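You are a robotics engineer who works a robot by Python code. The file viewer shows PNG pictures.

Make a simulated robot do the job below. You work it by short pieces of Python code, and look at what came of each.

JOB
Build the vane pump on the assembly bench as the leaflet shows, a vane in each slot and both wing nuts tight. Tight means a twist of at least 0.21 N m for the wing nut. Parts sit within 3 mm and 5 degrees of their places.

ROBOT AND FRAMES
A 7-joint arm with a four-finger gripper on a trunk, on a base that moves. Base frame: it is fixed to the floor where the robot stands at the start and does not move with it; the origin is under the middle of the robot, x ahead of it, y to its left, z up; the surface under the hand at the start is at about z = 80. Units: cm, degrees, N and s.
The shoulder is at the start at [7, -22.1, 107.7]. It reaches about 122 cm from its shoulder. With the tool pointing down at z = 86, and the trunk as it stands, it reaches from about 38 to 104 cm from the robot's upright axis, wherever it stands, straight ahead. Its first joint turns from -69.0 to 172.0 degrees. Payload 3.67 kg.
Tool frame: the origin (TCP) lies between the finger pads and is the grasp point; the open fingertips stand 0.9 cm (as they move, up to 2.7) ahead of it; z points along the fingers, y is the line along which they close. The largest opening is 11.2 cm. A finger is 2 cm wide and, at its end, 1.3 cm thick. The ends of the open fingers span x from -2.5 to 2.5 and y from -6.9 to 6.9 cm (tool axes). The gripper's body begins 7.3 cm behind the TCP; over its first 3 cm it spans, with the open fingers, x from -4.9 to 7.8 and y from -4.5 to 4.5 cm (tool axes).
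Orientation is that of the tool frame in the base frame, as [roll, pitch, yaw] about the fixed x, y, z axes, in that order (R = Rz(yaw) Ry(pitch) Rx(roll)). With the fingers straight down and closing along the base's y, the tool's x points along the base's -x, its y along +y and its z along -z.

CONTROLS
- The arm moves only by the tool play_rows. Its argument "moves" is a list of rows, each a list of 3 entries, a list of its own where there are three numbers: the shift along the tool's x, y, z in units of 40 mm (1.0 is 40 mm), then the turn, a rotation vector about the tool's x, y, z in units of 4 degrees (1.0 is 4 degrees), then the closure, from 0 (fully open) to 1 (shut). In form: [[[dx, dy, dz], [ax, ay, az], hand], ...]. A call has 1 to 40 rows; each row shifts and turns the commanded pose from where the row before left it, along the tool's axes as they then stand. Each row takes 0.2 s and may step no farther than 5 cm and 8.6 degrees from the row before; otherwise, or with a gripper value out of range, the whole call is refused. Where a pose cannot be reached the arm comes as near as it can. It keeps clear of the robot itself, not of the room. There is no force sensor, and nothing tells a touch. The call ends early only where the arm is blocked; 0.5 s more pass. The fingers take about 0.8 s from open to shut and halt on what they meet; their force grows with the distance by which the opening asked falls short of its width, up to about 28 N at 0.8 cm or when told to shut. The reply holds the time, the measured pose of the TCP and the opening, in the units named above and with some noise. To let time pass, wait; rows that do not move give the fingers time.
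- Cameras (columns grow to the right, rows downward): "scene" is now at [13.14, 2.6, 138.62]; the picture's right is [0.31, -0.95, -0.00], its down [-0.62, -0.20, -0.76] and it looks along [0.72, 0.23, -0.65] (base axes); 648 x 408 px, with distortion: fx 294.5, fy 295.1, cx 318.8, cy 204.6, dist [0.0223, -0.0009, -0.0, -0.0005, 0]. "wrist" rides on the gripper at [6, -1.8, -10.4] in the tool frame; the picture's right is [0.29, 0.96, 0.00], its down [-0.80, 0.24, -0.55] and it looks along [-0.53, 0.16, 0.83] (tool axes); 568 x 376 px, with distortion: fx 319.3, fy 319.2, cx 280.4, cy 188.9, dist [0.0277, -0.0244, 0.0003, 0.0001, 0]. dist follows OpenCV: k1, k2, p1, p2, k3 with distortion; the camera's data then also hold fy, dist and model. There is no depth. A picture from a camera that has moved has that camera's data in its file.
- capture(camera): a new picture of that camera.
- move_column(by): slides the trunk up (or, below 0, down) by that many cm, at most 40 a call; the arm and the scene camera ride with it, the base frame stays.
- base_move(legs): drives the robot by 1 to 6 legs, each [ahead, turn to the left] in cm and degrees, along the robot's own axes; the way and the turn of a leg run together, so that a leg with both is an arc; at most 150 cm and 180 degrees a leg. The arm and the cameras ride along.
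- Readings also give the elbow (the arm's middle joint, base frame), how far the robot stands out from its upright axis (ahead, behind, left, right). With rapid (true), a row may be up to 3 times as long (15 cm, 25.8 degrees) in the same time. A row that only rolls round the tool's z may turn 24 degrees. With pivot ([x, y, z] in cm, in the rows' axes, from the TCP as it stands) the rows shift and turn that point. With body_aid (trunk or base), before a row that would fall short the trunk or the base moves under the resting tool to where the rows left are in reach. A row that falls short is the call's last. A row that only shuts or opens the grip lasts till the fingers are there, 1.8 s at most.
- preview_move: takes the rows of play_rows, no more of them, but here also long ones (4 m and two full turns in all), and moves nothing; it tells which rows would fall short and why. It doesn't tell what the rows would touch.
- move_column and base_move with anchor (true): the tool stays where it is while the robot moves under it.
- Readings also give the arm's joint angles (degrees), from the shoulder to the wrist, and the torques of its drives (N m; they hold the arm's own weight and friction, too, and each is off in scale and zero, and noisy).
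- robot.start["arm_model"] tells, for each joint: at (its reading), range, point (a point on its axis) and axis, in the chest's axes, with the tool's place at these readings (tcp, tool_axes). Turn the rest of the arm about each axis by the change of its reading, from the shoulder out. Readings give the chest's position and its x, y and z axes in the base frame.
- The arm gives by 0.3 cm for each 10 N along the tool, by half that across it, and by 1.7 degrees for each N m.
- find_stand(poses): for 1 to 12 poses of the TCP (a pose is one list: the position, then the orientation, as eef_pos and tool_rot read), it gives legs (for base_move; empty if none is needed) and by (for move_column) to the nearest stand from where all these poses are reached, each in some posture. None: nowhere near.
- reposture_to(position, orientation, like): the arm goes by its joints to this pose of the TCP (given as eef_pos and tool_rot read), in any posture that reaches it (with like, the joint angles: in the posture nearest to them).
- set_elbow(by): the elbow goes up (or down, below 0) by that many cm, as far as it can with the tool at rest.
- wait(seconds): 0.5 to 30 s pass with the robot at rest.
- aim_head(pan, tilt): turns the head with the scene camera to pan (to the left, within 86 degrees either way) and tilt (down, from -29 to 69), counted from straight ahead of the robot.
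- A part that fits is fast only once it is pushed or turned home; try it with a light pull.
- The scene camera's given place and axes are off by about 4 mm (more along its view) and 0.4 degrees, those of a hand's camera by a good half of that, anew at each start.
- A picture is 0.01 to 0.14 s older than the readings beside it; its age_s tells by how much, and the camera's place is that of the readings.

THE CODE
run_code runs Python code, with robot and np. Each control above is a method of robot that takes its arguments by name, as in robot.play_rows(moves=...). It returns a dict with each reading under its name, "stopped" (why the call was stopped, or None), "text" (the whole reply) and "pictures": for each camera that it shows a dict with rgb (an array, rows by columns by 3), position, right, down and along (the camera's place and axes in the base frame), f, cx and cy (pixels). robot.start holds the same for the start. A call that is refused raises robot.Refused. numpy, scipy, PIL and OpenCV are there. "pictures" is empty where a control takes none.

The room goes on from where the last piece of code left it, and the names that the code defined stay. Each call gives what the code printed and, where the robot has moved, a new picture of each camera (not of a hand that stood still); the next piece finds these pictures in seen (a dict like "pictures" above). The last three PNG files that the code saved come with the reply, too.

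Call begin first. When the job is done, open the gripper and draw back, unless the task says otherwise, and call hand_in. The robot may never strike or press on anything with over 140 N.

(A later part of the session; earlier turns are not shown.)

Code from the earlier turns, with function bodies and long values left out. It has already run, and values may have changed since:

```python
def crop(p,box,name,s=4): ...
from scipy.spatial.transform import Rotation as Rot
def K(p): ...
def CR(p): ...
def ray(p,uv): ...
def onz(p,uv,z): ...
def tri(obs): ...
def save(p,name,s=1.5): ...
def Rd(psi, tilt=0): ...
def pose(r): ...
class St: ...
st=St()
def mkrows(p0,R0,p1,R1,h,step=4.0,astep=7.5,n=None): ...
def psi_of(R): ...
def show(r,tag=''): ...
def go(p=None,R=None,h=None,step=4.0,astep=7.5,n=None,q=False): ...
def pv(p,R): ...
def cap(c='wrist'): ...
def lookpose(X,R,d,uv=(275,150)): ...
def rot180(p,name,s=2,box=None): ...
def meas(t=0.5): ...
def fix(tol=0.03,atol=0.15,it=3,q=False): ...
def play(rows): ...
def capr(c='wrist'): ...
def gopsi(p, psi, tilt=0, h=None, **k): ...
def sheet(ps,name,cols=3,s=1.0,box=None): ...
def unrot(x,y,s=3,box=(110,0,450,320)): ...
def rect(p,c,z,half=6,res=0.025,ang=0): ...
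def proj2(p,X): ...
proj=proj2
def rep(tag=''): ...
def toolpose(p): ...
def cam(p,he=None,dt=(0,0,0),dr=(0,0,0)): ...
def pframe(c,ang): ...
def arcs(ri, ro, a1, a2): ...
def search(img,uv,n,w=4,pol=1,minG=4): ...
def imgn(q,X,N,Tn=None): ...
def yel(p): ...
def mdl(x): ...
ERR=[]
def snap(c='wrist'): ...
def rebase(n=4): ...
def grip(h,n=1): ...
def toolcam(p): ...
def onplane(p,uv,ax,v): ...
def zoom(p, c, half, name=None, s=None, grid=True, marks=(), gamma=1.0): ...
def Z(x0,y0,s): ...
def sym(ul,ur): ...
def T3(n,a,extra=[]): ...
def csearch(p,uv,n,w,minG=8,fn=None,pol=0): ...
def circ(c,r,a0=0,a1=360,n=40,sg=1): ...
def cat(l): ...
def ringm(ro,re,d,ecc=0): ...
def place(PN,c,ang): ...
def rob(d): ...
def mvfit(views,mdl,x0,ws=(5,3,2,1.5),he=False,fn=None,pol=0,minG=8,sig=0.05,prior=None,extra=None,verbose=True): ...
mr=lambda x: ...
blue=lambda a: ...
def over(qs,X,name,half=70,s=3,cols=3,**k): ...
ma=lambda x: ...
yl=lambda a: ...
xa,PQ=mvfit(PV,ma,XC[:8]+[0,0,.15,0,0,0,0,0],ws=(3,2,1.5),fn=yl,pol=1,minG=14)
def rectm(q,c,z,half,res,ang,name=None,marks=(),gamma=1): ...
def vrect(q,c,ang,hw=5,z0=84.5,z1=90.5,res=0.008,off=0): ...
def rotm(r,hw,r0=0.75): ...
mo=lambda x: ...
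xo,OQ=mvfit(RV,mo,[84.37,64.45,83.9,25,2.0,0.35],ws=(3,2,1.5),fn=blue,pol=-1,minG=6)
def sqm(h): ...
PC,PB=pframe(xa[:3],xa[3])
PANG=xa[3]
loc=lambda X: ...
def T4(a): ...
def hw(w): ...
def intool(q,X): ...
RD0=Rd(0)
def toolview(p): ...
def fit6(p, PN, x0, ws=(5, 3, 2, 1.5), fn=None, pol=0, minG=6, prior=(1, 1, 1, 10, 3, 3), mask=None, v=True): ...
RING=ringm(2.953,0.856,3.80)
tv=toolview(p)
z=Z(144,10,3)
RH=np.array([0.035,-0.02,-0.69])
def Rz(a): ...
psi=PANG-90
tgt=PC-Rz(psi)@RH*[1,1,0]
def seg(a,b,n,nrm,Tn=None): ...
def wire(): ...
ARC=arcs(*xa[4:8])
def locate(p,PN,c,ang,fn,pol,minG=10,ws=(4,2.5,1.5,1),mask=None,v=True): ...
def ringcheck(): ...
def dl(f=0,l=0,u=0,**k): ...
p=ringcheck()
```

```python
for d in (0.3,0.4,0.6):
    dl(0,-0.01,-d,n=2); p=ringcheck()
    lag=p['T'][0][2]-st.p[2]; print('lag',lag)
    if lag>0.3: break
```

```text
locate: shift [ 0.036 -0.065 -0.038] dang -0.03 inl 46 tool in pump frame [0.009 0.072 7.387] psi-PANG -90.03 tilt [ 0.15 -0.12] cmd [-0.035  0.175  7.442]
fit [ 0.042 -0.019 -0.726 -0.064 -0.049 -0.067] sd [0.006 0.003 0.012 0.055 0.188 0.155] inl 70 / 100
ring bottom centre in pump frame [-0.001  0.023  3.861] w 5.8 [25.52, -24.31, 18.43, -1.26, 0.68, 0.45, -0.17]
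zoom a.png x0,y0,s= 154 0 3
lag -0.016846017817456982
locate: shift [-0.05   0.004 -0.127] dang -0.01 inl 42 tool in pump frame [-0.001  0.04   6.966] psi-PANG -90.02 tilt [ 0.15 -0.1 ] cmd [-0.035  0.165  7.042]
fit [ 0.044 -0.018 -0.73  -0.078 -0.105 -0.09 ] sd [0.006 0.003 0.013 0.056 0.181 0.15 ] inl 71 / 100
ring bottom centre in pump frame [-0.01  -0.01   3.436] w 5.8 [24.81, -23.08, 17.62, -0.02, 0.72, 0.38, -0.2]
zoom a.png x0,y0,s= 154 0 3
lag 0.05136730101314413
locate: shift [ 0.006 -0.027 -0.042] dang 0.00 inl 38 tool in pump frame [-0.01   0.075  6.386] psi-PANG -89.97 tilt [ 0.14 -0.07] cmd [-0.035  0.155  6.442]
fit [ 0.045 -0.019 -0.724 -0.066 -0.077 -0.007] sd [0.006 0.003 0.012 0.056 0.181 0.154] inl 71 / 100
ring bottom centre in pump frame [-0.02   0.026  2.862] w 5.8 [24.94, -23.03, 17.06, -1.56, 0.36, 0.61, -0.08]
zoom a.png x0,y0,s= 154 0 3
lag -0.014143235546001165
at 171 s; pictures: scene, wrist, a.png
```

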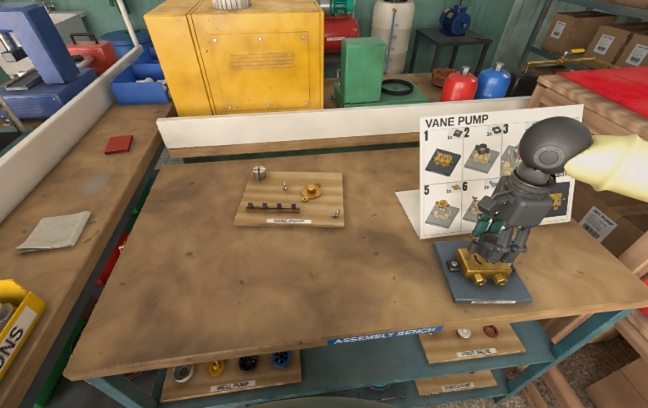

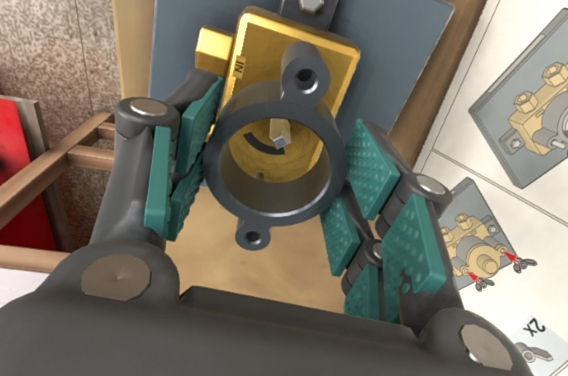

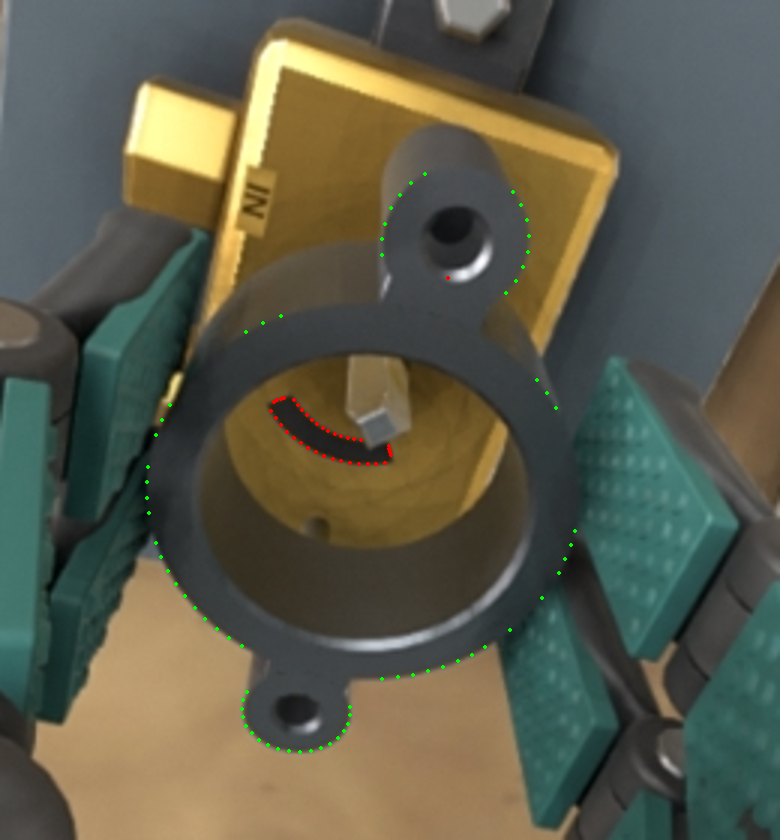

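```python
for d in (1.0,1.0,0.6,0.35):
    dl(0,-0.005,-d,n=3); p=ringcheck()
    lag=p['T'][0][2]-st.p[2]; print('lag',lag)
    if lag>0.3: break
```

```text
locate: shift [ 0.042 -0.061  0.002] dang -0.01 inl 37 tool in pump frame [-0.015  0.013  5.414] psi-PANG -89.98 tilt [ 0.   -0.09] cmd [-0.035  0.15   5.442]
fit [ 0.038 -0.021 -0.711 -0.048 -0.028  0.086] sd [0.006 0.003 0.012 0.056 0.191 0.152] inl 69 / 100
ring bottom centre in pump frame [-0.036 -0.03   1.903] w 5.8 [25.81, -21.66, 17.02, -1.33, -0.2, 0.41, -0.13]
zoom a.png x0,y0,s= 154 0 3
lag -0.030050946751558172
locate: shift [ 0.011 -0.033 -0.027] dang 0.01 inl 34 tool in pump frame [0.023 0.063 4.351] psi-PANG -90.00 tilt [ 0.02 -0.12] cmd [-0.035  0.145  4.442]
fit [ 0.04  -0.02  -0.713 -0.049 -0.058  0.077] sd [0.006 0.003 0.013 0.059 0.18  0.166] inl 69 / 100
ring bottom centre in pump frame [0.004 0.015 0.838] w 5.8 [26.29, -21.77, 17.73, -1.28, -0.12, 0.59, -0.11]
zoom a.png x0,y0,s= 154 0 3
lag -0.06357539188174144
locate: shift [ 0.033 -0.032 -0.024] dang 0.01 inl 31 tool in pump frame [-0.002  0.061  3.836] psi-PANG -89.97 tilt [ 0.05 -0.11] cmd [-0.035  0.14   3.842]
fit [ 0.037 -0.022 -0.704 -0.025 -0.023  0.158] sd [0.006 0.003 0.012 0.057 0.174 0.152] inl 70 / 100
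ring bottom centre in pump frame [-0.021  0.017  0.332] w 5.8 [24.94, -21.85, 18.69, -1.76, -0.21, 0.48, -0.3]
zoom a.png x0,y0,s= 154 0 3
lag 0.018259971679199793
locate: shift [0.012 0.012 0.003] dang -0.00 inl 13 tool in pump frame [0.039 0.091 3.516] psi-PANG -89.99 tilt [ 0.03 -0.1 ] cmd [-0.035  0.135  3.492]
fit [ 0.04  -0.02  -0.714 -0.038 -0.127  0.143] sd [0.006 0.003 0.013 0.059 0.19  0.168] inl 62 / 100
ring bottom centre in pump frame [0.021 0.045 0.002] w 5.8 [25.33, -21.38, 17.75, -0.32, 0.0, 0.1, -0.18]
zoom a.png x0,y0,s= 154 0 3
lag 0.021454897718527377
at 176 s; pictures: scene, wrist, a.png
```

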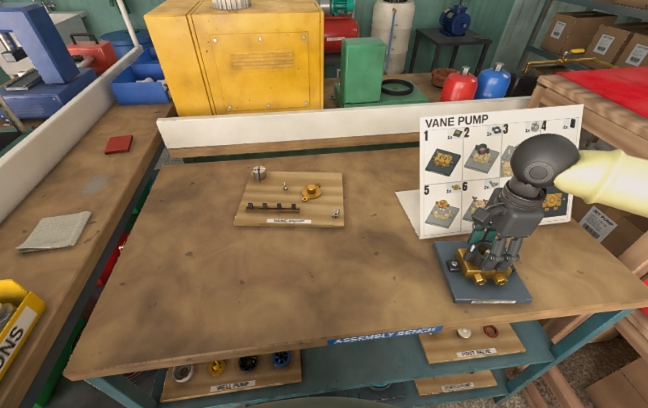

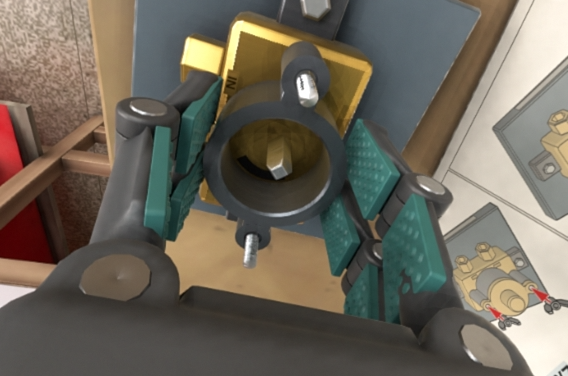

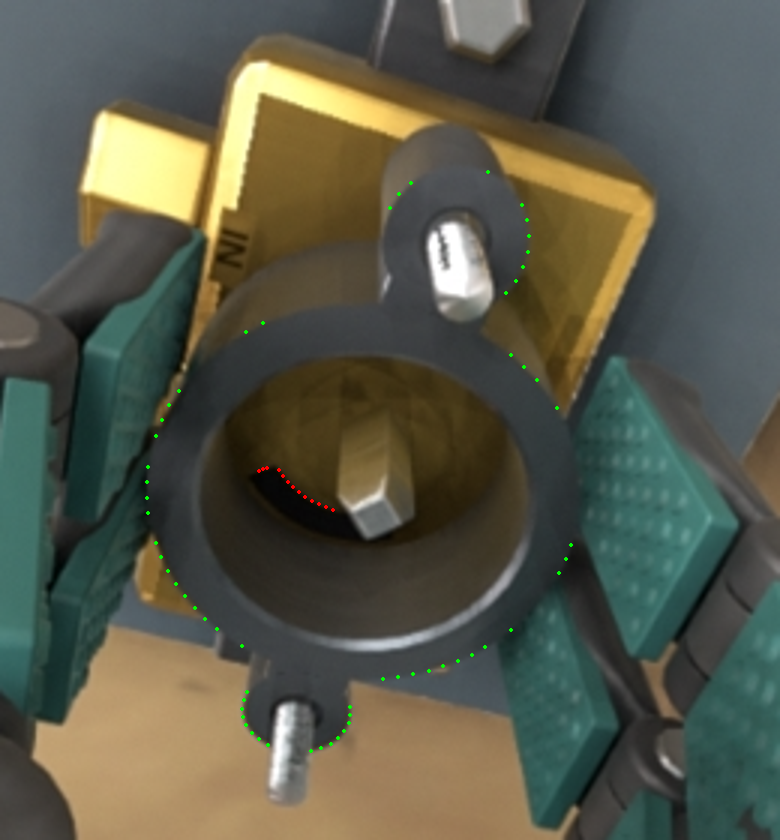

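```python
dl(0,0,-0.15); p=ringcheck()
grip(hw(6.2)); grip(hw(7.5)); go(st.p+[0,0,6],step=2); grip(0)
SV=[]
for psi,tilt,d in [(-69.4,-15,16.5),(-159.4,0,17),(-249.4,-15,16.5),(-115,-25,16.5),(20.6,-25,16.5),(20.6,0,17)]:
    R=Rd(psi,tilt);P=lookpose(PC+[0,0,2.8],R,d,(275,150)); 
    gopsi([P[0],P[1],max(P[2],94)],psi,tilt); go(P,q=True); p=snap(); SV.append(p); print(P,ERR[-1])
xr2,SQ=mvfit(SV,lambda x:place(RING,x[:3],x[3]),[*(PC+[0,0,2.8]),PANG+90],ws=(3,2,1.5))
print(loc(xr2[:3]),xr2[3]-90-PANG)
sheet([(255*(rect(q,PC,PC[2]+2.7,1.3,.006,PANG)[0]/255.)**.7).astype(np.uint8) for q in SQ],'a.png',3)
over(SQ,place(RING,xr2[:3],xr2[3])[0],'b.png',100,2)
```

```text
locate: shift [0.018 0.008 0.005] dang -0.00 inl 12 tool in pump frame [0.024 0.087 3.479] psi-PANG -89.99 tilt [ 0.04 -0.1 ] cmd [-0.035  0.135  3.342]
fit [ 0.04  -0.018 -0.71  -0.076 -0.121  0.144] sd [0.006 0.003 0.013 0.058 0.193 0.159] inl 65 / 100
ring bottom centre in pump frame [ 0.008  0.041 -0.031] w 5.8 [22.28, -22.16, 16.36, -1.39, 0.32, 0.05, -0.25]
zoom a.png x0,y0,s= 154 0 3
 t 179.4 pos [69.97  0.18 94.49] psi -69.4 z [ 0.  0. -1.] w 7.47 err [-0.007  0.094 -0.01 ] aerr [ 0. -0. -0.] stop None
[70.147 -0.07  92.356] [ 0.12   0.022 -0.063 -0.221 -0.079  0.045]
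[71.267  0.414 92.671] [ 0.014 -0.083 -0.044  0.156 -0.121 -0.091]
[69.969  0.013 92.356] [-0.074  0.084  0.093  0.055 -0.003  0.144]
[69.768 -0.812 92.277] [ 0.097  0.017 -0.039  0.123 -0.192 -0.002]
[70.813  0.329 92.277] [ 0.03   0.054  0.052  0.083  0.123 -0.08 ]
[68.848 -0.471 92.671] [ 0.012  0.233  0.077  0.094  0.25  -0.009]
cost 149.1 n 460 [ 70.053   0.073  87.944 110.632] sd [0.021 0.02  0.021 0.032]
dt [[-0.03, -0.02, 0.03], [-0.05, 0.03, 0.04], [0.05, 0.02, -0.02], [-0.09, -0.09, 0.01], [0.07, 0.06, -0.04], [0.05, -0.01, -0.02]]
[0.032 0.097 2.786] 0.01768972802079105
at 203 s; pictures: scene, wrist, a.png, b.png
```

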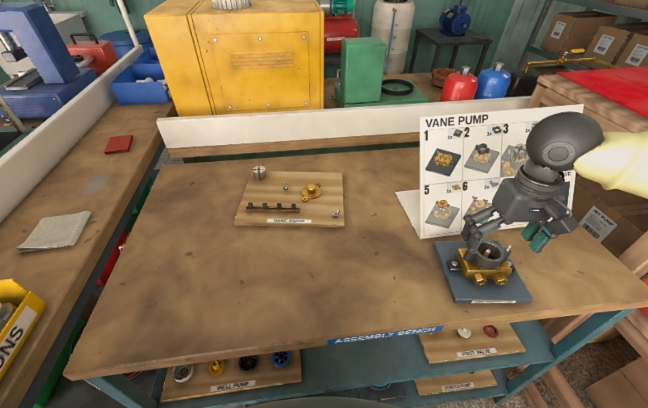

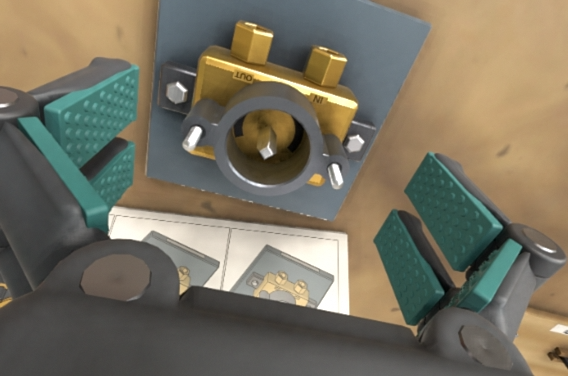

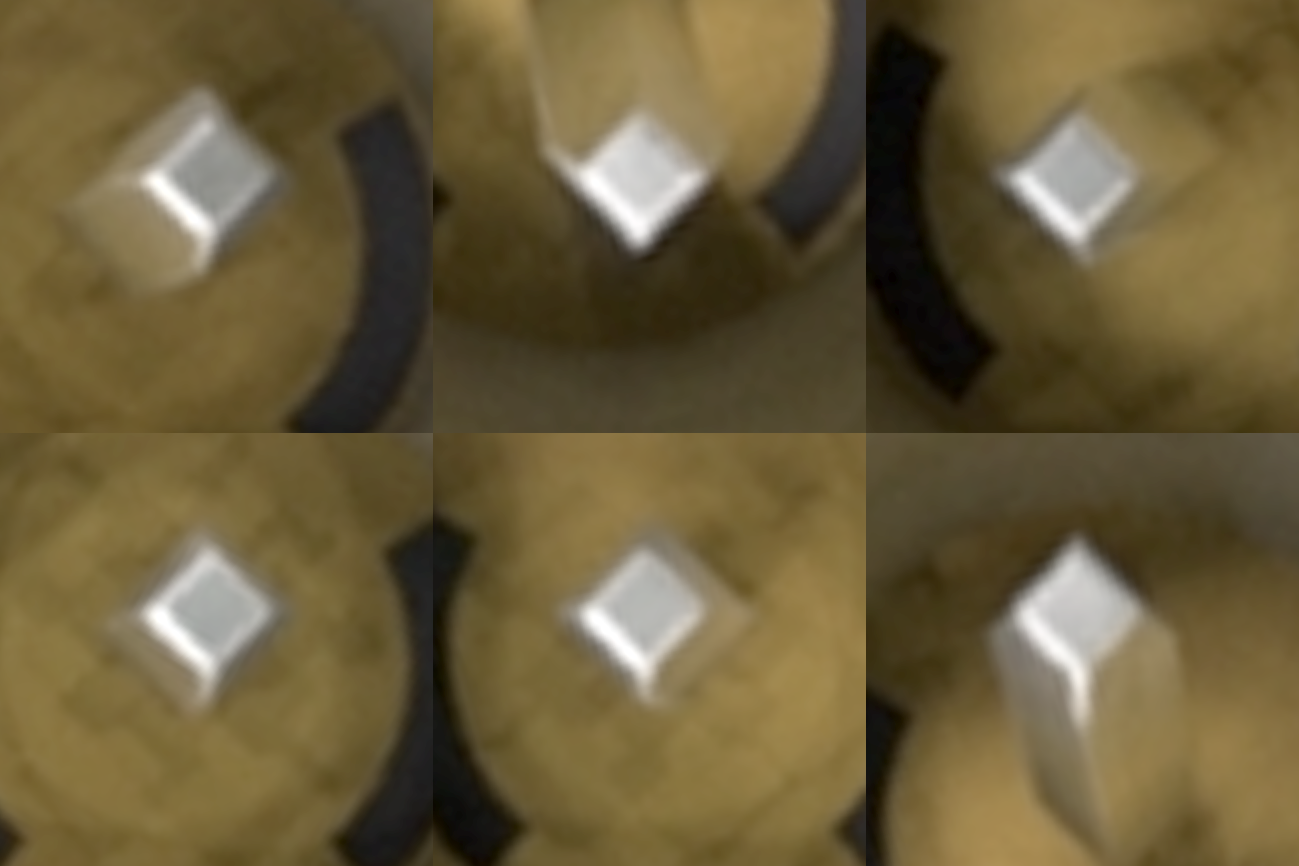

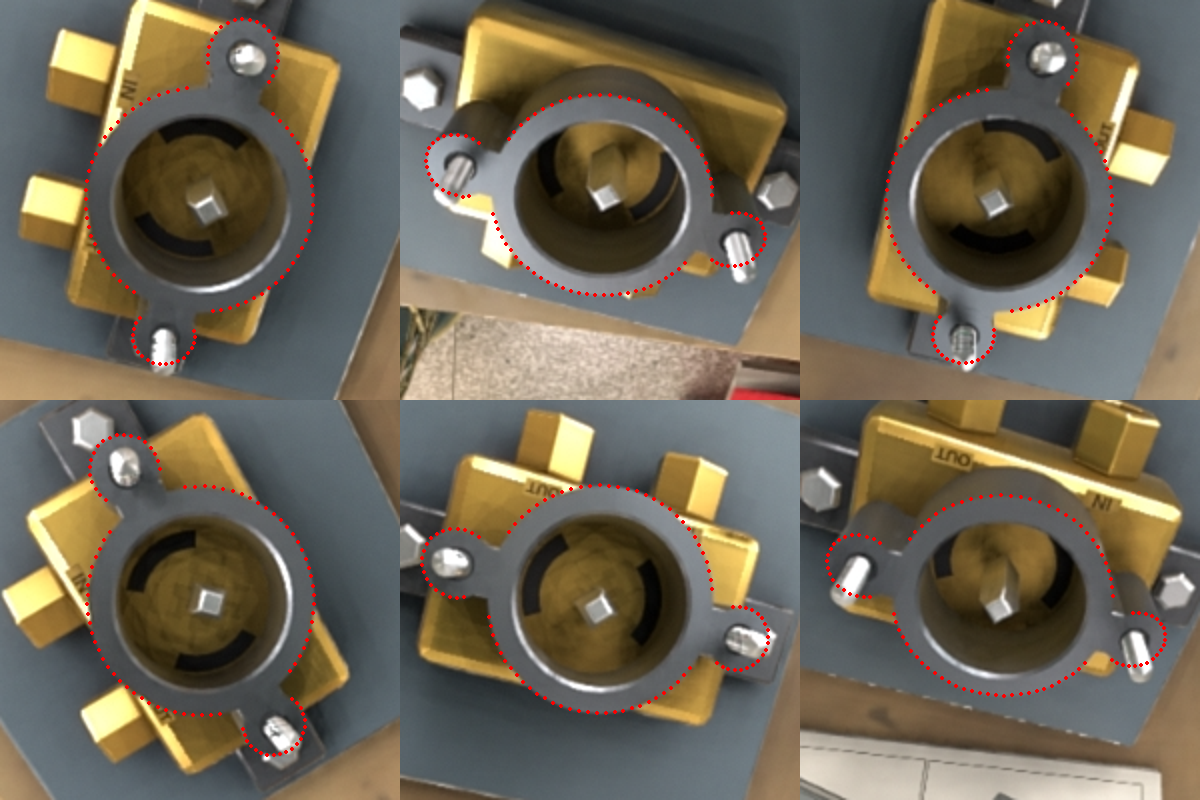

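```python
RC=xr2[:3].copy(); RANG=xr2[3]; SHW=PC+np.array([0.237,0.04,2.7])@PB
ROT=rotm(2.001,0.335)
go(st.p+[0,0,4],q=True)
psi=xo[3]-90
gopsi([xo[0],xo[1],96],psi,h=hw(5.6),step=3.5,astep=6); go([xo[0],xo[1],88.5],step=2)
p=snap(); x,X,inl=fit6(toolview(p),ROT,[0,0,xo[2]-88.5,0,0,0],fn=blue,pol=-1,prior=(1,1,.1,10,.2,.2))
go([xo[0],xo[1],85.88],step=1)
p=snap(); tv=toolview(p); x,X,inl=fit6(tv,ROT,[0,0,xo[2]-85.88,0,0,0],fn=blue,pol=-1,prior=(1,1,.1,10,.2,.2))
zoom(p,(284,140),(130,130),'a.png',4,marks=[(proj(tv,X),'red')]);
```

```text
t 210.1 pos [84.39 64.61 88.23] psi -62.3 z [ 0.002  0.001 -1.   ] w 5.54 err [ 0.038  0.177 -0.27 ] aerr [ 0.  -0.1  0.3] stop None
fit [ 0.104 -0.069 -4.449 -0.311 -0.022 -0.051] sd [0.012 0.005 0.026 0.147 0.181 0.188] inl 78 / 96
 t 211.6 pos [84.34 64.7  85.79] psi -62.4 z [-0.002 -0.001 -1.   ] w 5.54 err [-0.012  0.267 -0.09 ] aerr [-0.   0.1  0.2] stop None
fit [ 0.145 -0.093 -1.929 -0.374 -0.092 -0.005] sd [0.01  0.004 0.019 0.125 0.161 0.18 ] inl 85 / 96
zoom a.png x0,y0,s= 154 10 4
at 212 s; pictures: scene, wrist, a.png
```

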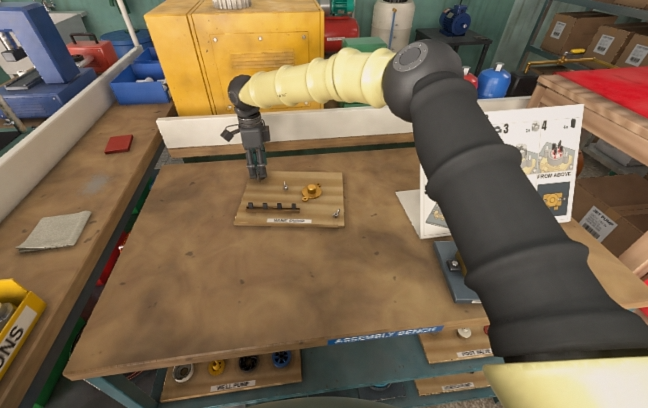

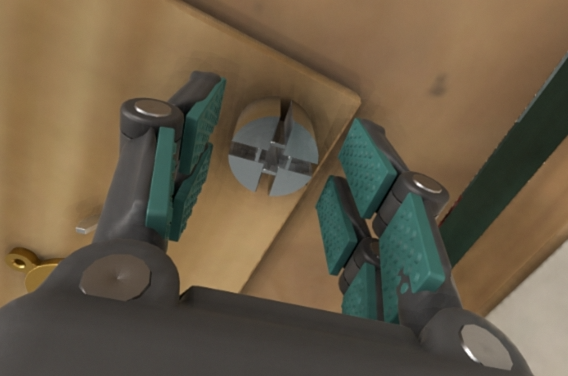

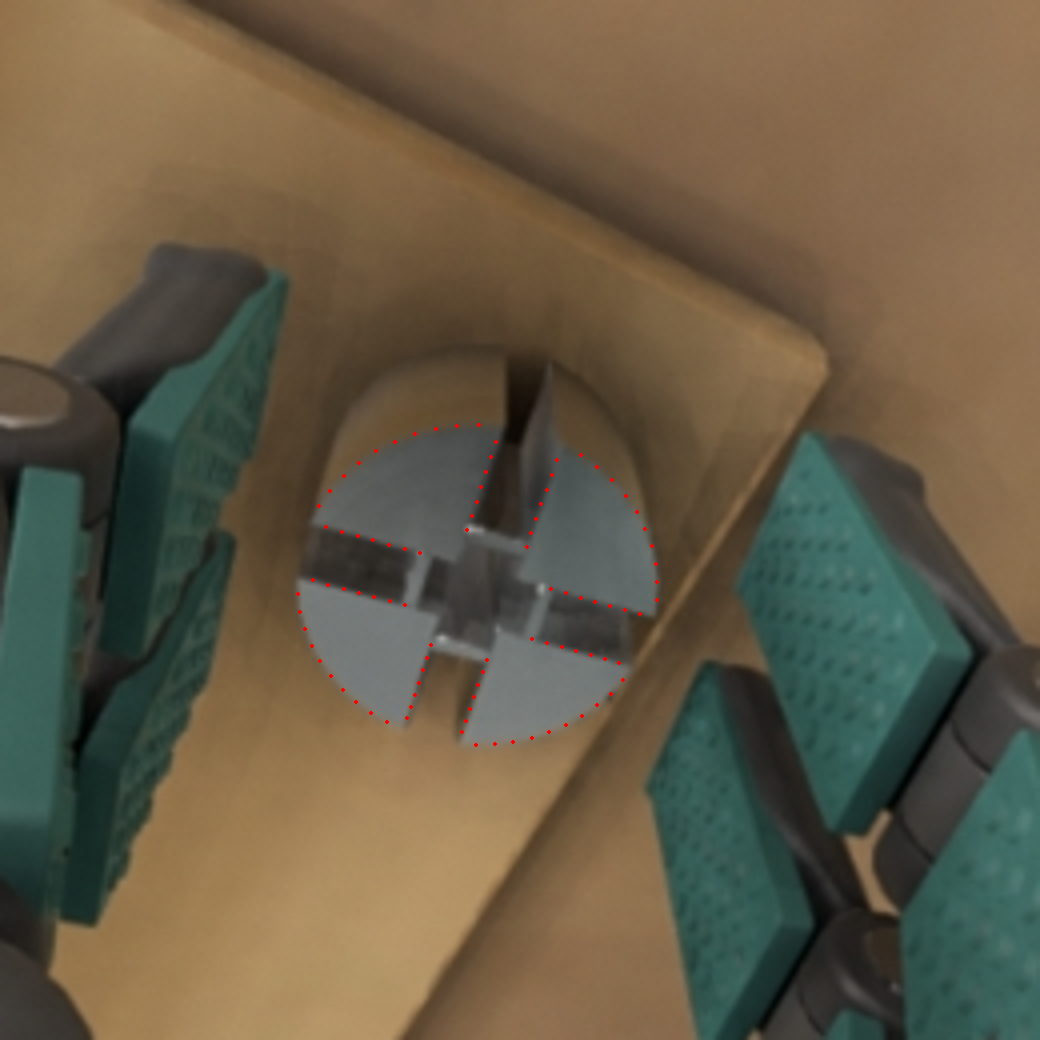

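```python
def dt_(x=0,y=0,z=0,**k): return go(st.p+st.R@RD0.T@np.array([x,y,z]),q=True,**k)   # z-up tool frame
dt_(0.115,-0.075,0)
p=snap(); tv=toolview(p); x,X,inl=fit6(tv,ROT,x,fn=blue,pol=-1,prior=(1,1,.1,10,.2,.2))
for w in (4.7,4.2,3.7,3.0): print(grip(hw(w)))
p=snap(); tv=toolview(p); x,X,inl=fit6(tv,ROT,x,fn=blue,pol=-1,prior=(1,1,.1,10,.2,.2))
go(st.p+[0,0,1.0],step=0.5,q=True); go(st.p+[0,0,5],step=2.5,q=True)
p=snap(); tv=toolview(p); xh,X,inl=fit6(tv,ROT,x,fn=blue,pol=-1,prior=(1,1,.3,10,2,2)); print(p['w'])
Rh=Rot.from_euler('zxy',xh[3:],degrees=True).as_matrix()
zoom(p,(284,140),(100,100),'a.png',5,marks=[(proj(tv,X),'red'),(proj(tv,xh[:3]+circ([0,0,-2.76],2,100,260)[0]@Rh.T),'lime')]);
```

```text
fit [-0.059 -0.022 -1.979 -0.448 -0.253  0.012] sd [0.01  0.004 0.02  0.125 0.164 0.182] inl 80 / 96
4.69
4.16
3.87
3.87
fit [-0.094 -0.023 -1.926 -0.412 -0.309  0.014] sd [0.016 0.005 0.029 0.133 0.176 0.186] inl 63 / 96
fit [-0.116 -0.013 -1.88  -1.034 -1.857  0.187] sd [0.03  0.009 0.058 0.198 0.461 0.659] inl 42 / 96
3.87
zoom a.png x0,y0,s= 184 40 5
at 218 s; pictures: scene, wrist, a.png
```

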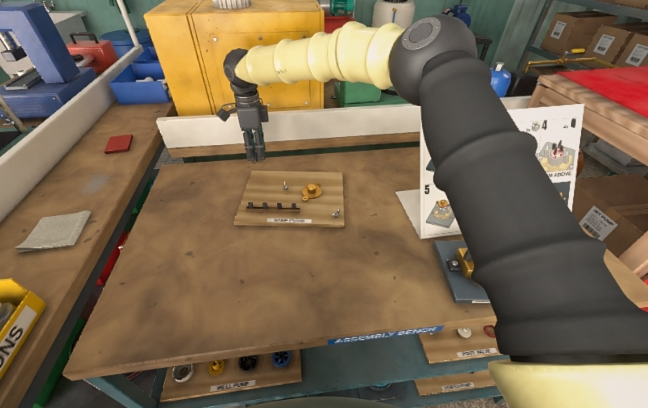

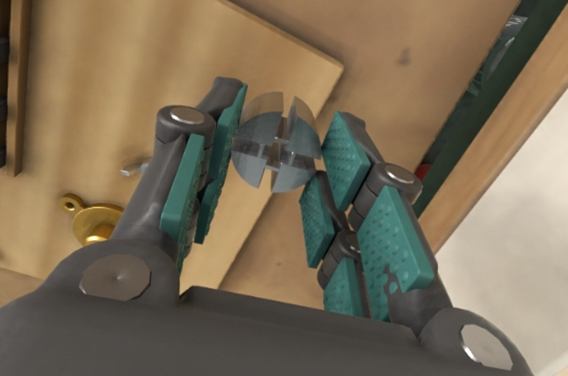

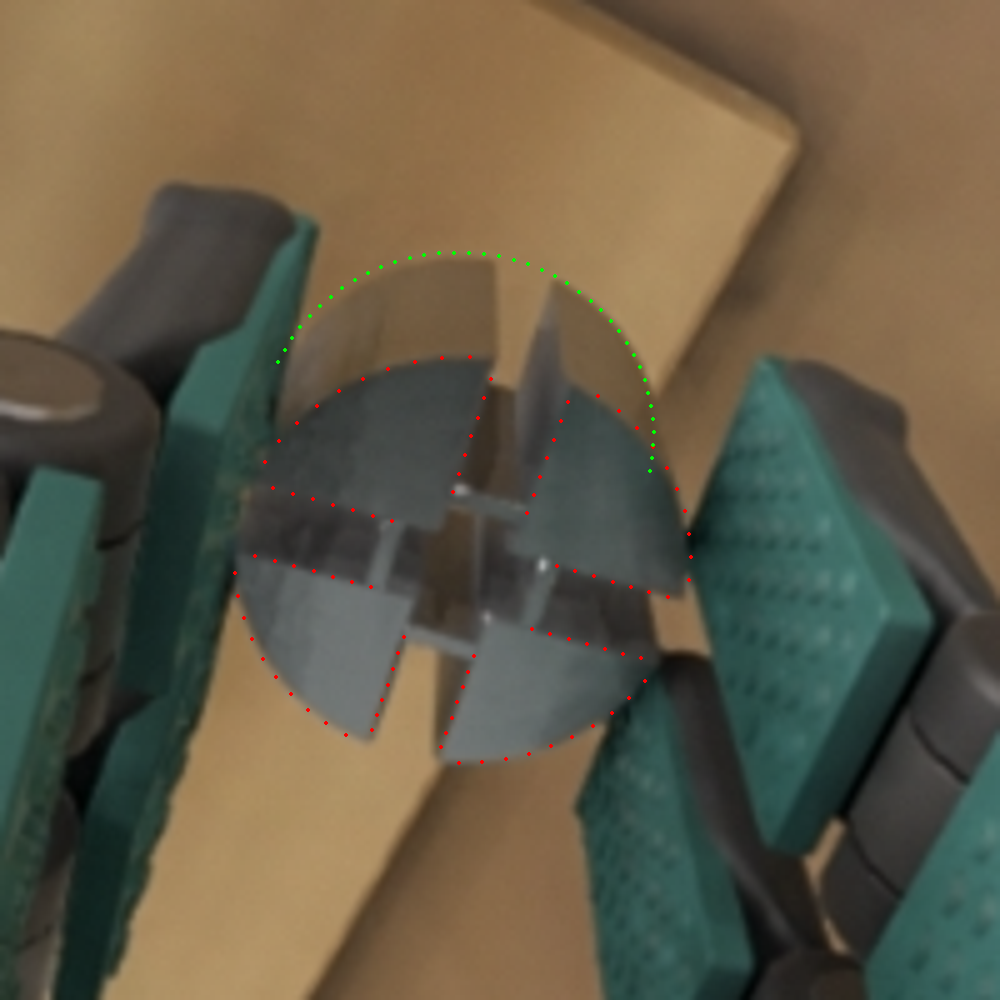

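```python
OH=np.array([-0.07,-0.022,-1.97]); psi=PANG-90+0.43
go([*st.p[:2],97],q=True)
tgt=SHW-Rz(psi)@OH*[1,1,0]
gopsi([tgt[0],tgt[1],97],psi,step=3.5,astep=6); go([tgt[0],tgt[1],RC[2]+0.6+4.72],step=1.5)
def rotcheck(name='a.png'):
    p=snap(); t,X=locate(p,RING,RC,RANG,None,0,6)
    tv=toolview(p); xh,Xr,inl=fit6(tv,ROT,[*OH,-.43,0,0],ws=(2.5,1.5,1),prior=(.15,.1,.1,2,.5,.5),minG=4)
    Rw=p['T'][1]@RD0.T
    b=t+Rw@(xh[:3]+[0,0,-2.76])
    print('rotor bottom rel. shaft',(b-[*SHW[:2],RC[2]])@PB.T,'yaw %.2f'%(psi_of(p['T'][1])+xh[3]-PANG+90),'w',p['w'],st.r['joint torques'])
    q=cam(p,dt=t-p['T'][0])
    zoom(p,(284,120),(110,120),name,4,marks=[(proj(q,place(RING,RC,RANG)[0]),'red'),(proj(tv,Xr[inl]),'lime')],gamma=.7); return p
p=rotcheck()
```

```text
t 225.2 pos [70.27  0.18 93.2 ] psi -69.2 z [-0.001 -0.002 -1.   ] w 3.87 err [-0.041  0.145 -0.064] aerr [-0.1  0.1 -0.2] stop None
locate: shift [0.004 0.089 0.032] dang 0.03 inl 45 tool in pump frame [0.335 0.181 8.132] psi-PANG -89.75 tilt [-0.1  -0.11] cmd [ 0.26  -0.03   8.106]
fit [-0.07  -0.016 -1.96  -0.116 -0.281 -0.065] sd [0.013 0.005 0.028 0.154 0.274 0.35 ] inl 68 / 96
rotor bottom rel. shaft [0.073 0.201 0.626] yaw 0.11 w 3.87 [24.85, -25.9, 18.71, -2.93, -0.14, 0.37, -0.14]
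zoom a.png x0,y0,s= 174 0 4
at 226 s; pictures: scene, wrist, a.png
```

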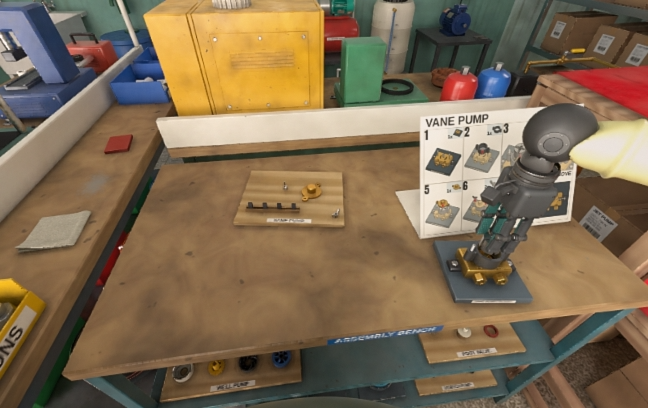

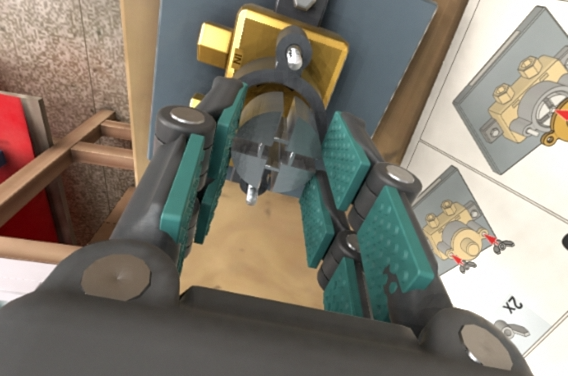

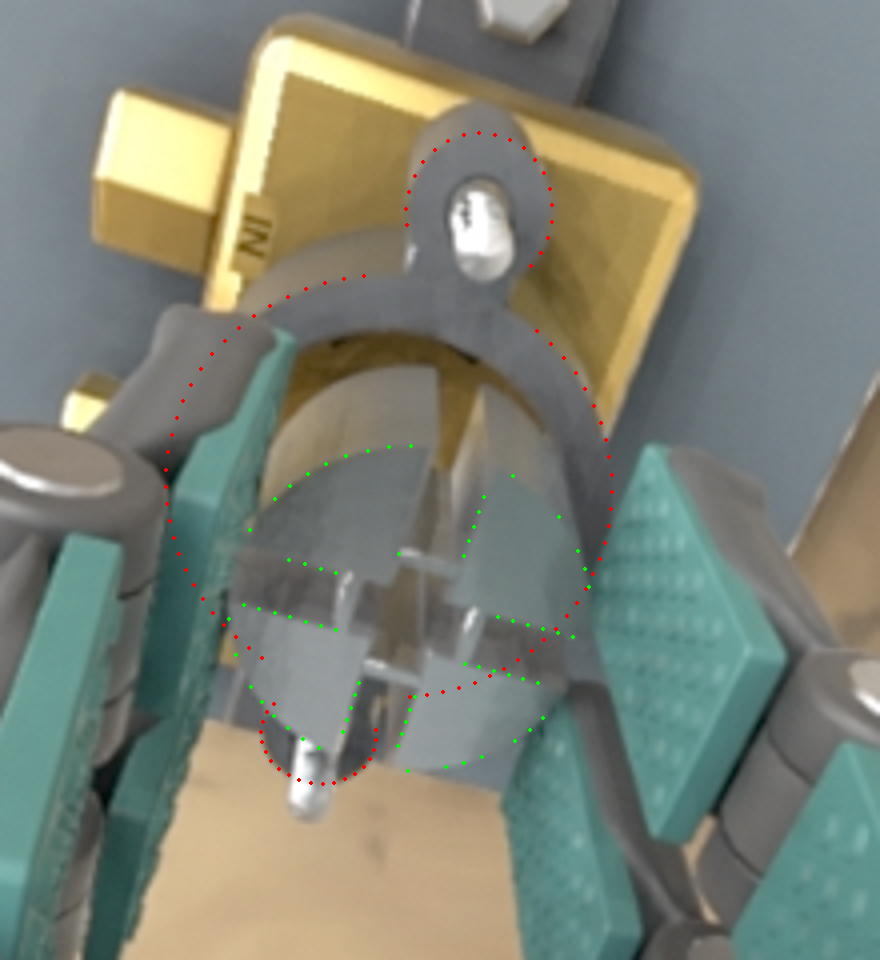

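```python
dl(-0.06,-0.14,-0.2); p=rotcheck()
dl(0,0,-0.25); p=rotcheck()
```

```text
locate: shift [-0.001  0.042  0.054] dang 0.08 inl 47 tool in pump frame [ 0.273 -0.071  7.971] psi-PANG -89.72 tilt [-0.08 -0.11] cmd [ 0.2   -0.17   7.906]
fit [-0.072 -0.015 -1.955 -0.217 -0.46  -0.159] sd [0.013 0.005 0.027 0.148 0.279 0.366] inl 68 / 96
rotor bottom rel. shaft [ 0.014 -0.048  0.47 ] yaw -0.01 w 3.87 [25.04, -27.73, 16.74, -2.56, 0.08, 0.33, -0.26]
zoom a.png x0,y0,s= 174 0 4
locate: shift [0.04  0.134 0.001] dang 0.05 inl 48 tool in pump frame [ 0.255 -0.058  7.73 ] psi-PANG -89.75 tilt [-0.12 -0.14] cmd [ 0.2   -0.17   7.656]
fit [-0.068 -0.016 -1.963 -0.073 -0.316  0.033] sd [0.013 0.004 0.026 0.148 0.266 0.354] inl 71 / 96
rotor bottom rel. shaft [-0.009 -0.042  0.222] yaw 0.13 w 3.87 [24.42, -27.44, 17.51, -2.75, -0.14, 0.53, -0.17]
zoom a.png x0,y0,s= 174 0 4
at 228 s; pictures: scene, wrist, a.png
```

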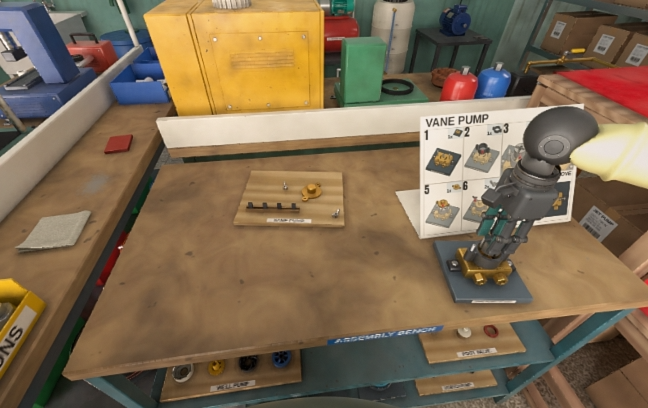

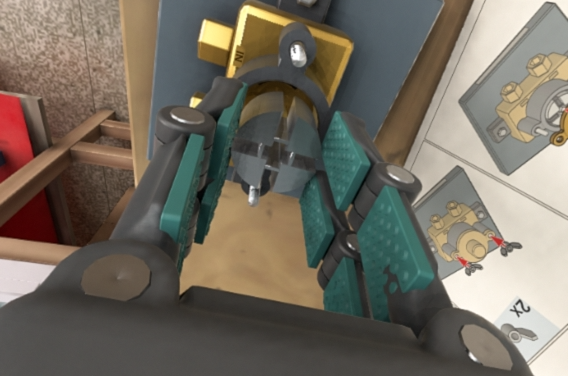

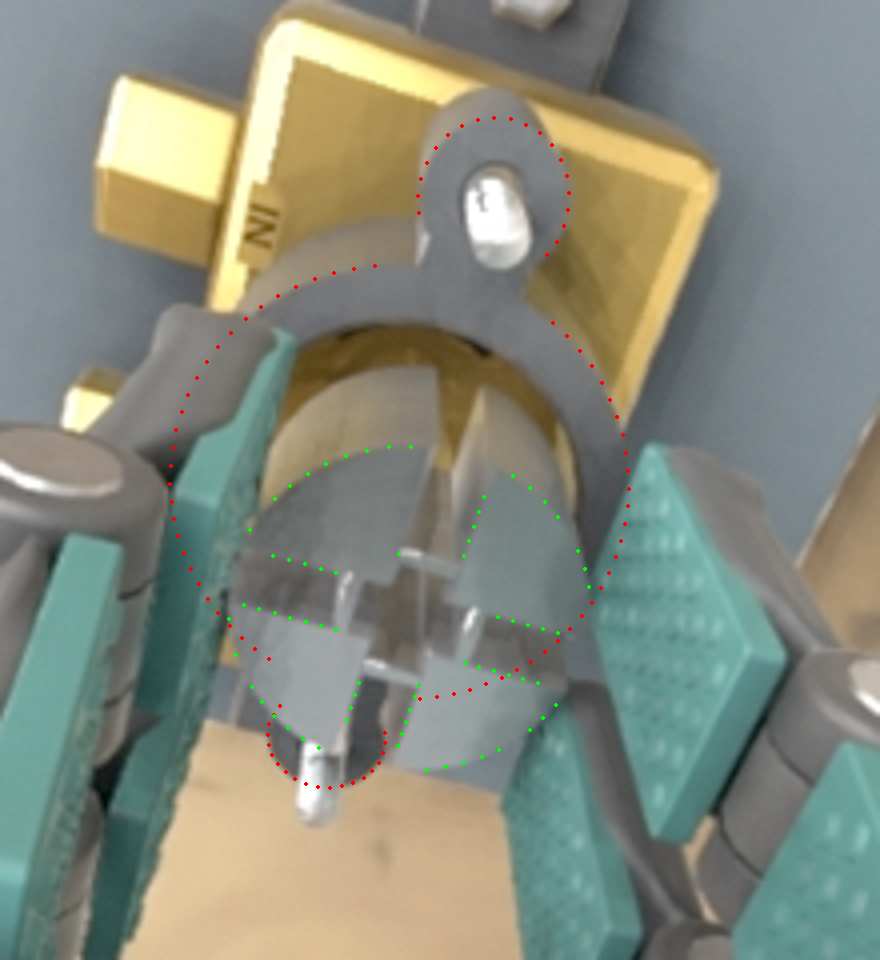

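```python
for k,d in enumerate((0.3,0.25,0.25,0.3)):
    dl(0,0.02 if k==0 else 0,-d,n=2); p=rotcheck()
    lag=p['T'][0][2]-st.p[2]; print('lag',lag)
    if lag>0.25: break
```

```text
locate: shift [-0.018  0.054  0.064] dang 0.05 inl 49 tool in pump frame [ 0.217 -0.089  7.446] psi-PANG -89.74 tilt [-0.09 -0.08] cmd [ 0.2   -0.15   7.356]
fit [-0.074 -0.018 -1.952 -0.07  -0.304 -0.067] sd [0.013 0.004 0.027 0.147 0.27  0.35 ] inl 70 / 96
rotor bottom rel. shaft [-0.046 -0.061 -0.052] yaw 0.14 w 3.87 [25.38, -26.91, 17.29, -2.34, 0.04, 0.51, -0.33]
zoom a.png x0,y0,s= 174 0 4
lag 0.0262135099077625
locate: shift [0.033 0.013 0.107] dang 0.04 inl 47 tool in pump frame [ 0.268 -0.134  7.166] psi-PANG -89.76 tilt [-0.1  -0.01] cmd [ 0.2   -0.15   7.106]
fit [-0.071 -0.018 -1.953 -0.126 -0.346  0.033] sd [0.013 0.004 0.026 0.15  0.265 0.351] inl 70 / 96
rotor bottom rel. shaft [ 0.005 -0.104 -0.333] yaw 0.08 w 3.87 [25.69, -26.77, 17.14, -1.64, -0.23, 0.6, -0.26]
zoom a.png x0,y0,s= 174 0 4
lag -0.047687278588739446
locate: shift [-0.006  0.011  0.088] dang 0.02 inl 47 tool in pump frame [ 0.236 -0.09   7.032] psi-PANG -89.77 tilt [-0.01  0.15] cmd [ 0.2   -0.15   6.856]
fit [-0.07  -0.018 -1.953 -0.099 -0.356 -0.007] sd [0.012 0.004 0.025 0.147 0.262 0.335] inl 73 / 96
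rotor bottom rel. shaft [-0.02  -0.048 -0.466] yaw 0.11 w 3.87 [24.64, -27.49, 17.14, -3.41, -0.5, 0.9, -0.1]
zoom a.png x0,y0,s= 174 0 4
lag 0.08849501902373902
locate: shift [-0.004  0.061  0.087] dang 0.03 inl 48 tool in pump frame [ 0.275 -0.043  6.783] psi-PANG -89.74 tilt [-0.13 -0.02] cmd [ 0.2   -0.15   6.556]
fit [-0.073 -0.017 -1.947 -0.086 -0.265  0.117] sd [0.013 0.004 0.027 0.15  0.275 0.349] inl 70 / 96
rotor bottom rel. shaft [ 0.01  -0.011 -0.71 ] yaw 0.14 w 3.87 [25.01, -27.11, 18.71, -2.45, -0.07, 0.29, -0.19]
zoom a.png x0,y0,s= 174 0 4
lag 0.13994007317405988
at 232 s; pictures: scene, wrist, a.png
```

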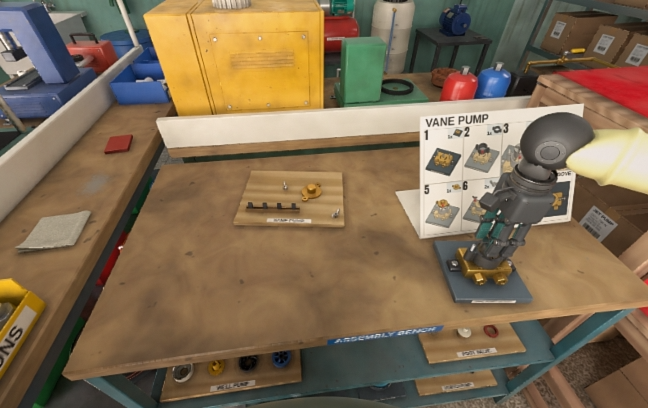

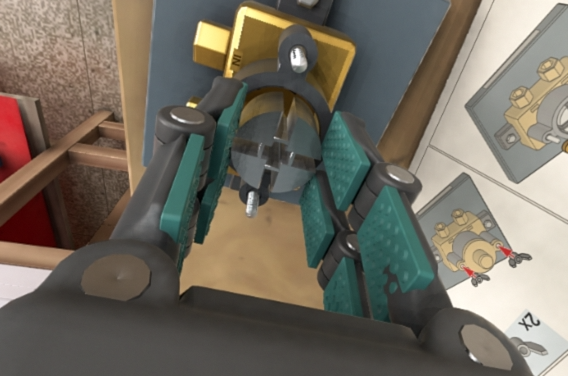

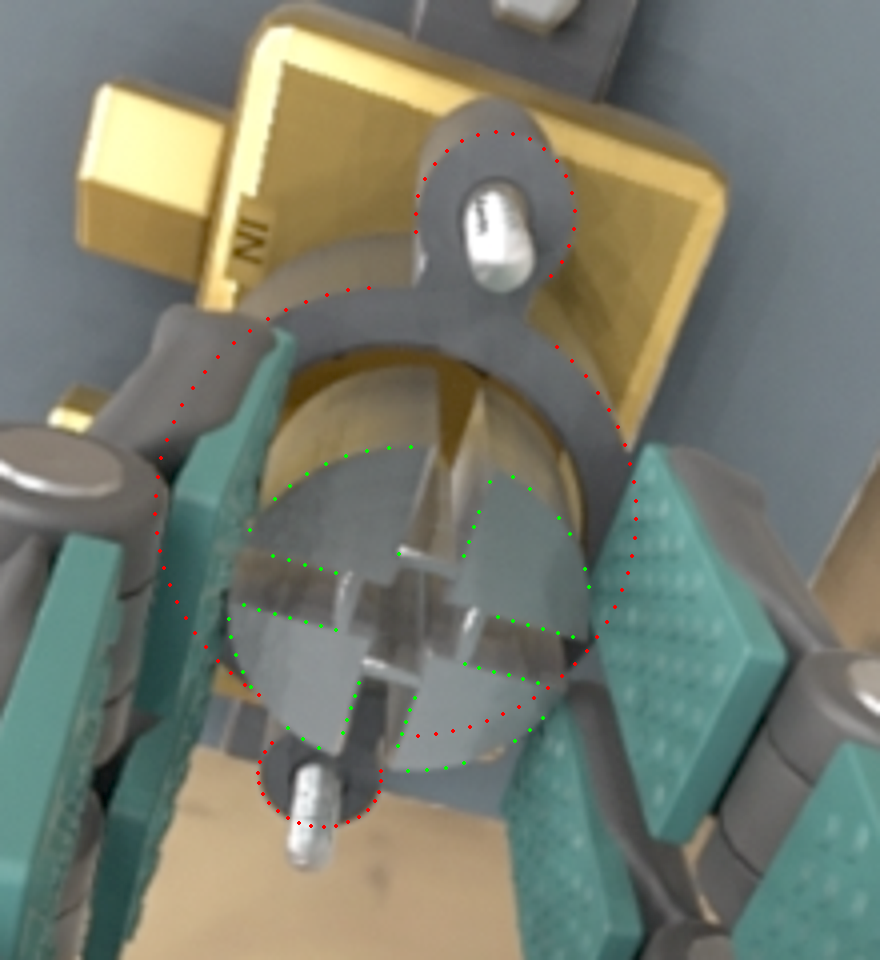

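```python
for k,d in enumerate((0.25,0.3,0.3,0.25)):
    dl(0,0.03 if k==0 else 0,-d,n=2); p=rotcheck()
    lag=p['T'][0][2]-st.p[2]; print('lag',lag)
    if lag>0.28: break
```

```text
locate: shift [-0.025  0.012  0.017] dang 0.04 inl 53 tool in pump frame [ 0.238 -0.062  6.46 ] psi-PANG -89.76 tilt [-0.01  0.03] cmd [ 0.2   -0.12   6.306]
fit [-0.065 -0.017 -1.959 -0.083 -0.345  0.144] sd [0.012 0.004 0.026 0.148 0.269 0.348] inl 72 / 96
rotor bottom rel. shaft [-0.017 -0.034 -1.045] yaw 0.12 w 3.87 [24.38, -25.4, 16.95, -2.67, 0.0, 0.84, -0.31]
zoom a.png x0,y0,s= 174 0 4
lag 0.13677784538067783
locate: shift [ 0.051 -0.022 -0.013] dang 0.07 inl 49 tool in pump frame [ 0.254 -0.073  6.151] psi-PANG -89.72 tilt [-0.07  0.07] cmd [ 0.2   -0.12   6.006]
fit [-0.066 -0.016 -1.959 -0.141 -0.335  0.038] sd [0.012 0.004 0.026 0.145 0.254 0.338] inl 75 / 96
rotor bottom rel. shaft [-0.005 -0.042 -1.354] yaw 0.07 w 3.87 [23.68, -27.47, 17.94, -3.25, 0.1, 0.68, -0.36]
zoom a.png x0,y0,s= 174 0 4
lag 0.15829069161955545
locate: shift [ 0.136 -0.04   0.08 ] dang 0.08 inl 44 tool in pump frame [ 0.254 -0.066  5.798] psi-PANG -89.71 tilt [-0.09  0.01] cmd [ 0.2   -0.12   5.706]
fit [-0.099 -0.013 -1.898 -0.585 -0.84   0.283] sd [0.014 0.004 0.028 0.152 0.269 0.345] inl 76 / 96
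rotor bottom rel. shaft [-0.004 -0.006 -1.646] yaw -0.38 w 3.87 [24.09, -26.99, 17.34, -1.22, -0.3, 0.69, -0.23]
zoom a.png x0,y0,s= 174 0 4
lag 0.011549318324497904
locate: shift [0.012 0.054 0.113] dang 0.04 inl 55 tool in pump frame [ 0.269 -0.044  5.602] psi-PANG -89.76 tilt [-0.09 -0.04] cmd [ 0.2   -0.12   5.456]
fit [-0.099 -0.013 -1.901 -0.59  -0.882  0.149] sd [0.013 0.004 0.026 0.146 0.261 0.342] inl 77 / 96
rotor bottom rel. shaft [ 0.012  0.012 -1.845] yaw -0.39 w 3.87 [25.03, -26.71, 16.25, -2.08, -0.05, 0.33, -0.04]
zoom a.png x0,y0,s= 174 0 4
lag 0.0325541449251574
at 237 s; pictures: scene, wrist, a.png
```

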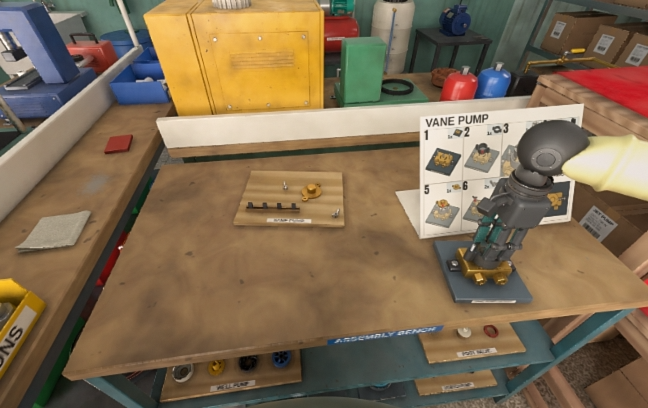

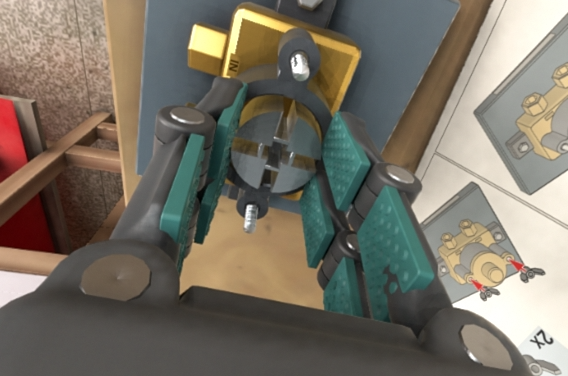

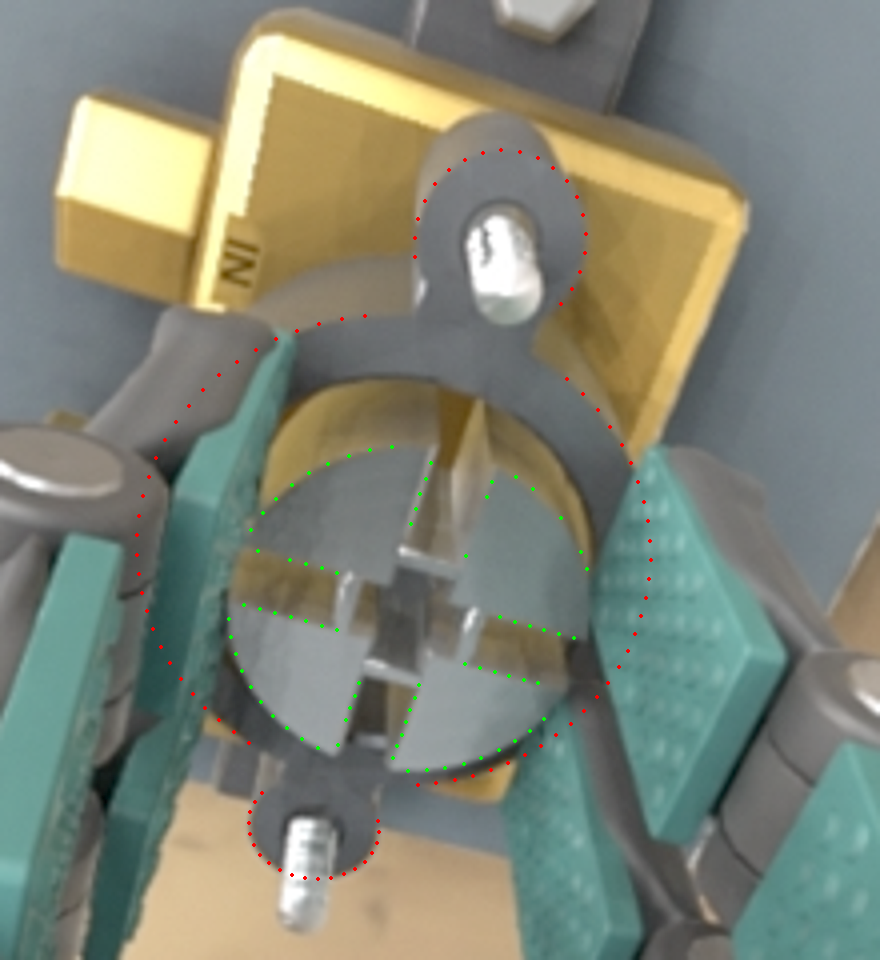

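```python
dl(0,0,-0.05); grip(hw(3.8)); grip(hw(4.3)); grip(hw(5.2)); meas(); go(st.p+[0,0,2.5],step=1.2); grip(0)
OV=[]
for psi,tilt,d in [(-69.4,-15,16.5),(-159.4,0,17),(-115,-25,16.5),(20.6,0,17)]:
    R=Rd(psi,tilt);P=lookpose(PC+[0,0,2.8],R,d,(275,150)); 
    gopsi([P[0],P[1],max(P[2],94)],psi,tilt); go(P,q=True); p=snap(); OV.append(p)
def m2(x): return cat([place(RING,x[:3],x[3]),place(ROT,x[:3]+x[4:7]@PB,x[7])])
xx,OQ2=mvfit(OV,m2,[*RC,RANG,0.2,-0.05,0,PANG],ws=(3,2,1.5))
over(OQ2,m2(xx)[0],'b.png',90,3,2,gamma=.8)
```

```text
t 241.0 pos [70.23  0.14 93.09] psi -69.1 z [-0.001  0.003 -1.   ] w 5.19 err [-0.057  0.21   0.026] aerr [ 0.2  0.1 -0.1] stop None
cost 245.3 n 656 [ 70.079   0.056  87.92  110.591   0.176  -0.054  -0.045  20.418] sd [0.025 0.025 0.026 0.043 0.003 0.002 0.006 0.065]
dt [[0.02, 0.0, -0.03], [-0.04, 0.0, -0.03], [0.04, 0.04, 0.04], [-0.02, -0.04, 0.02]]
at 257 s; pictures: scene, wrist, b.png
```

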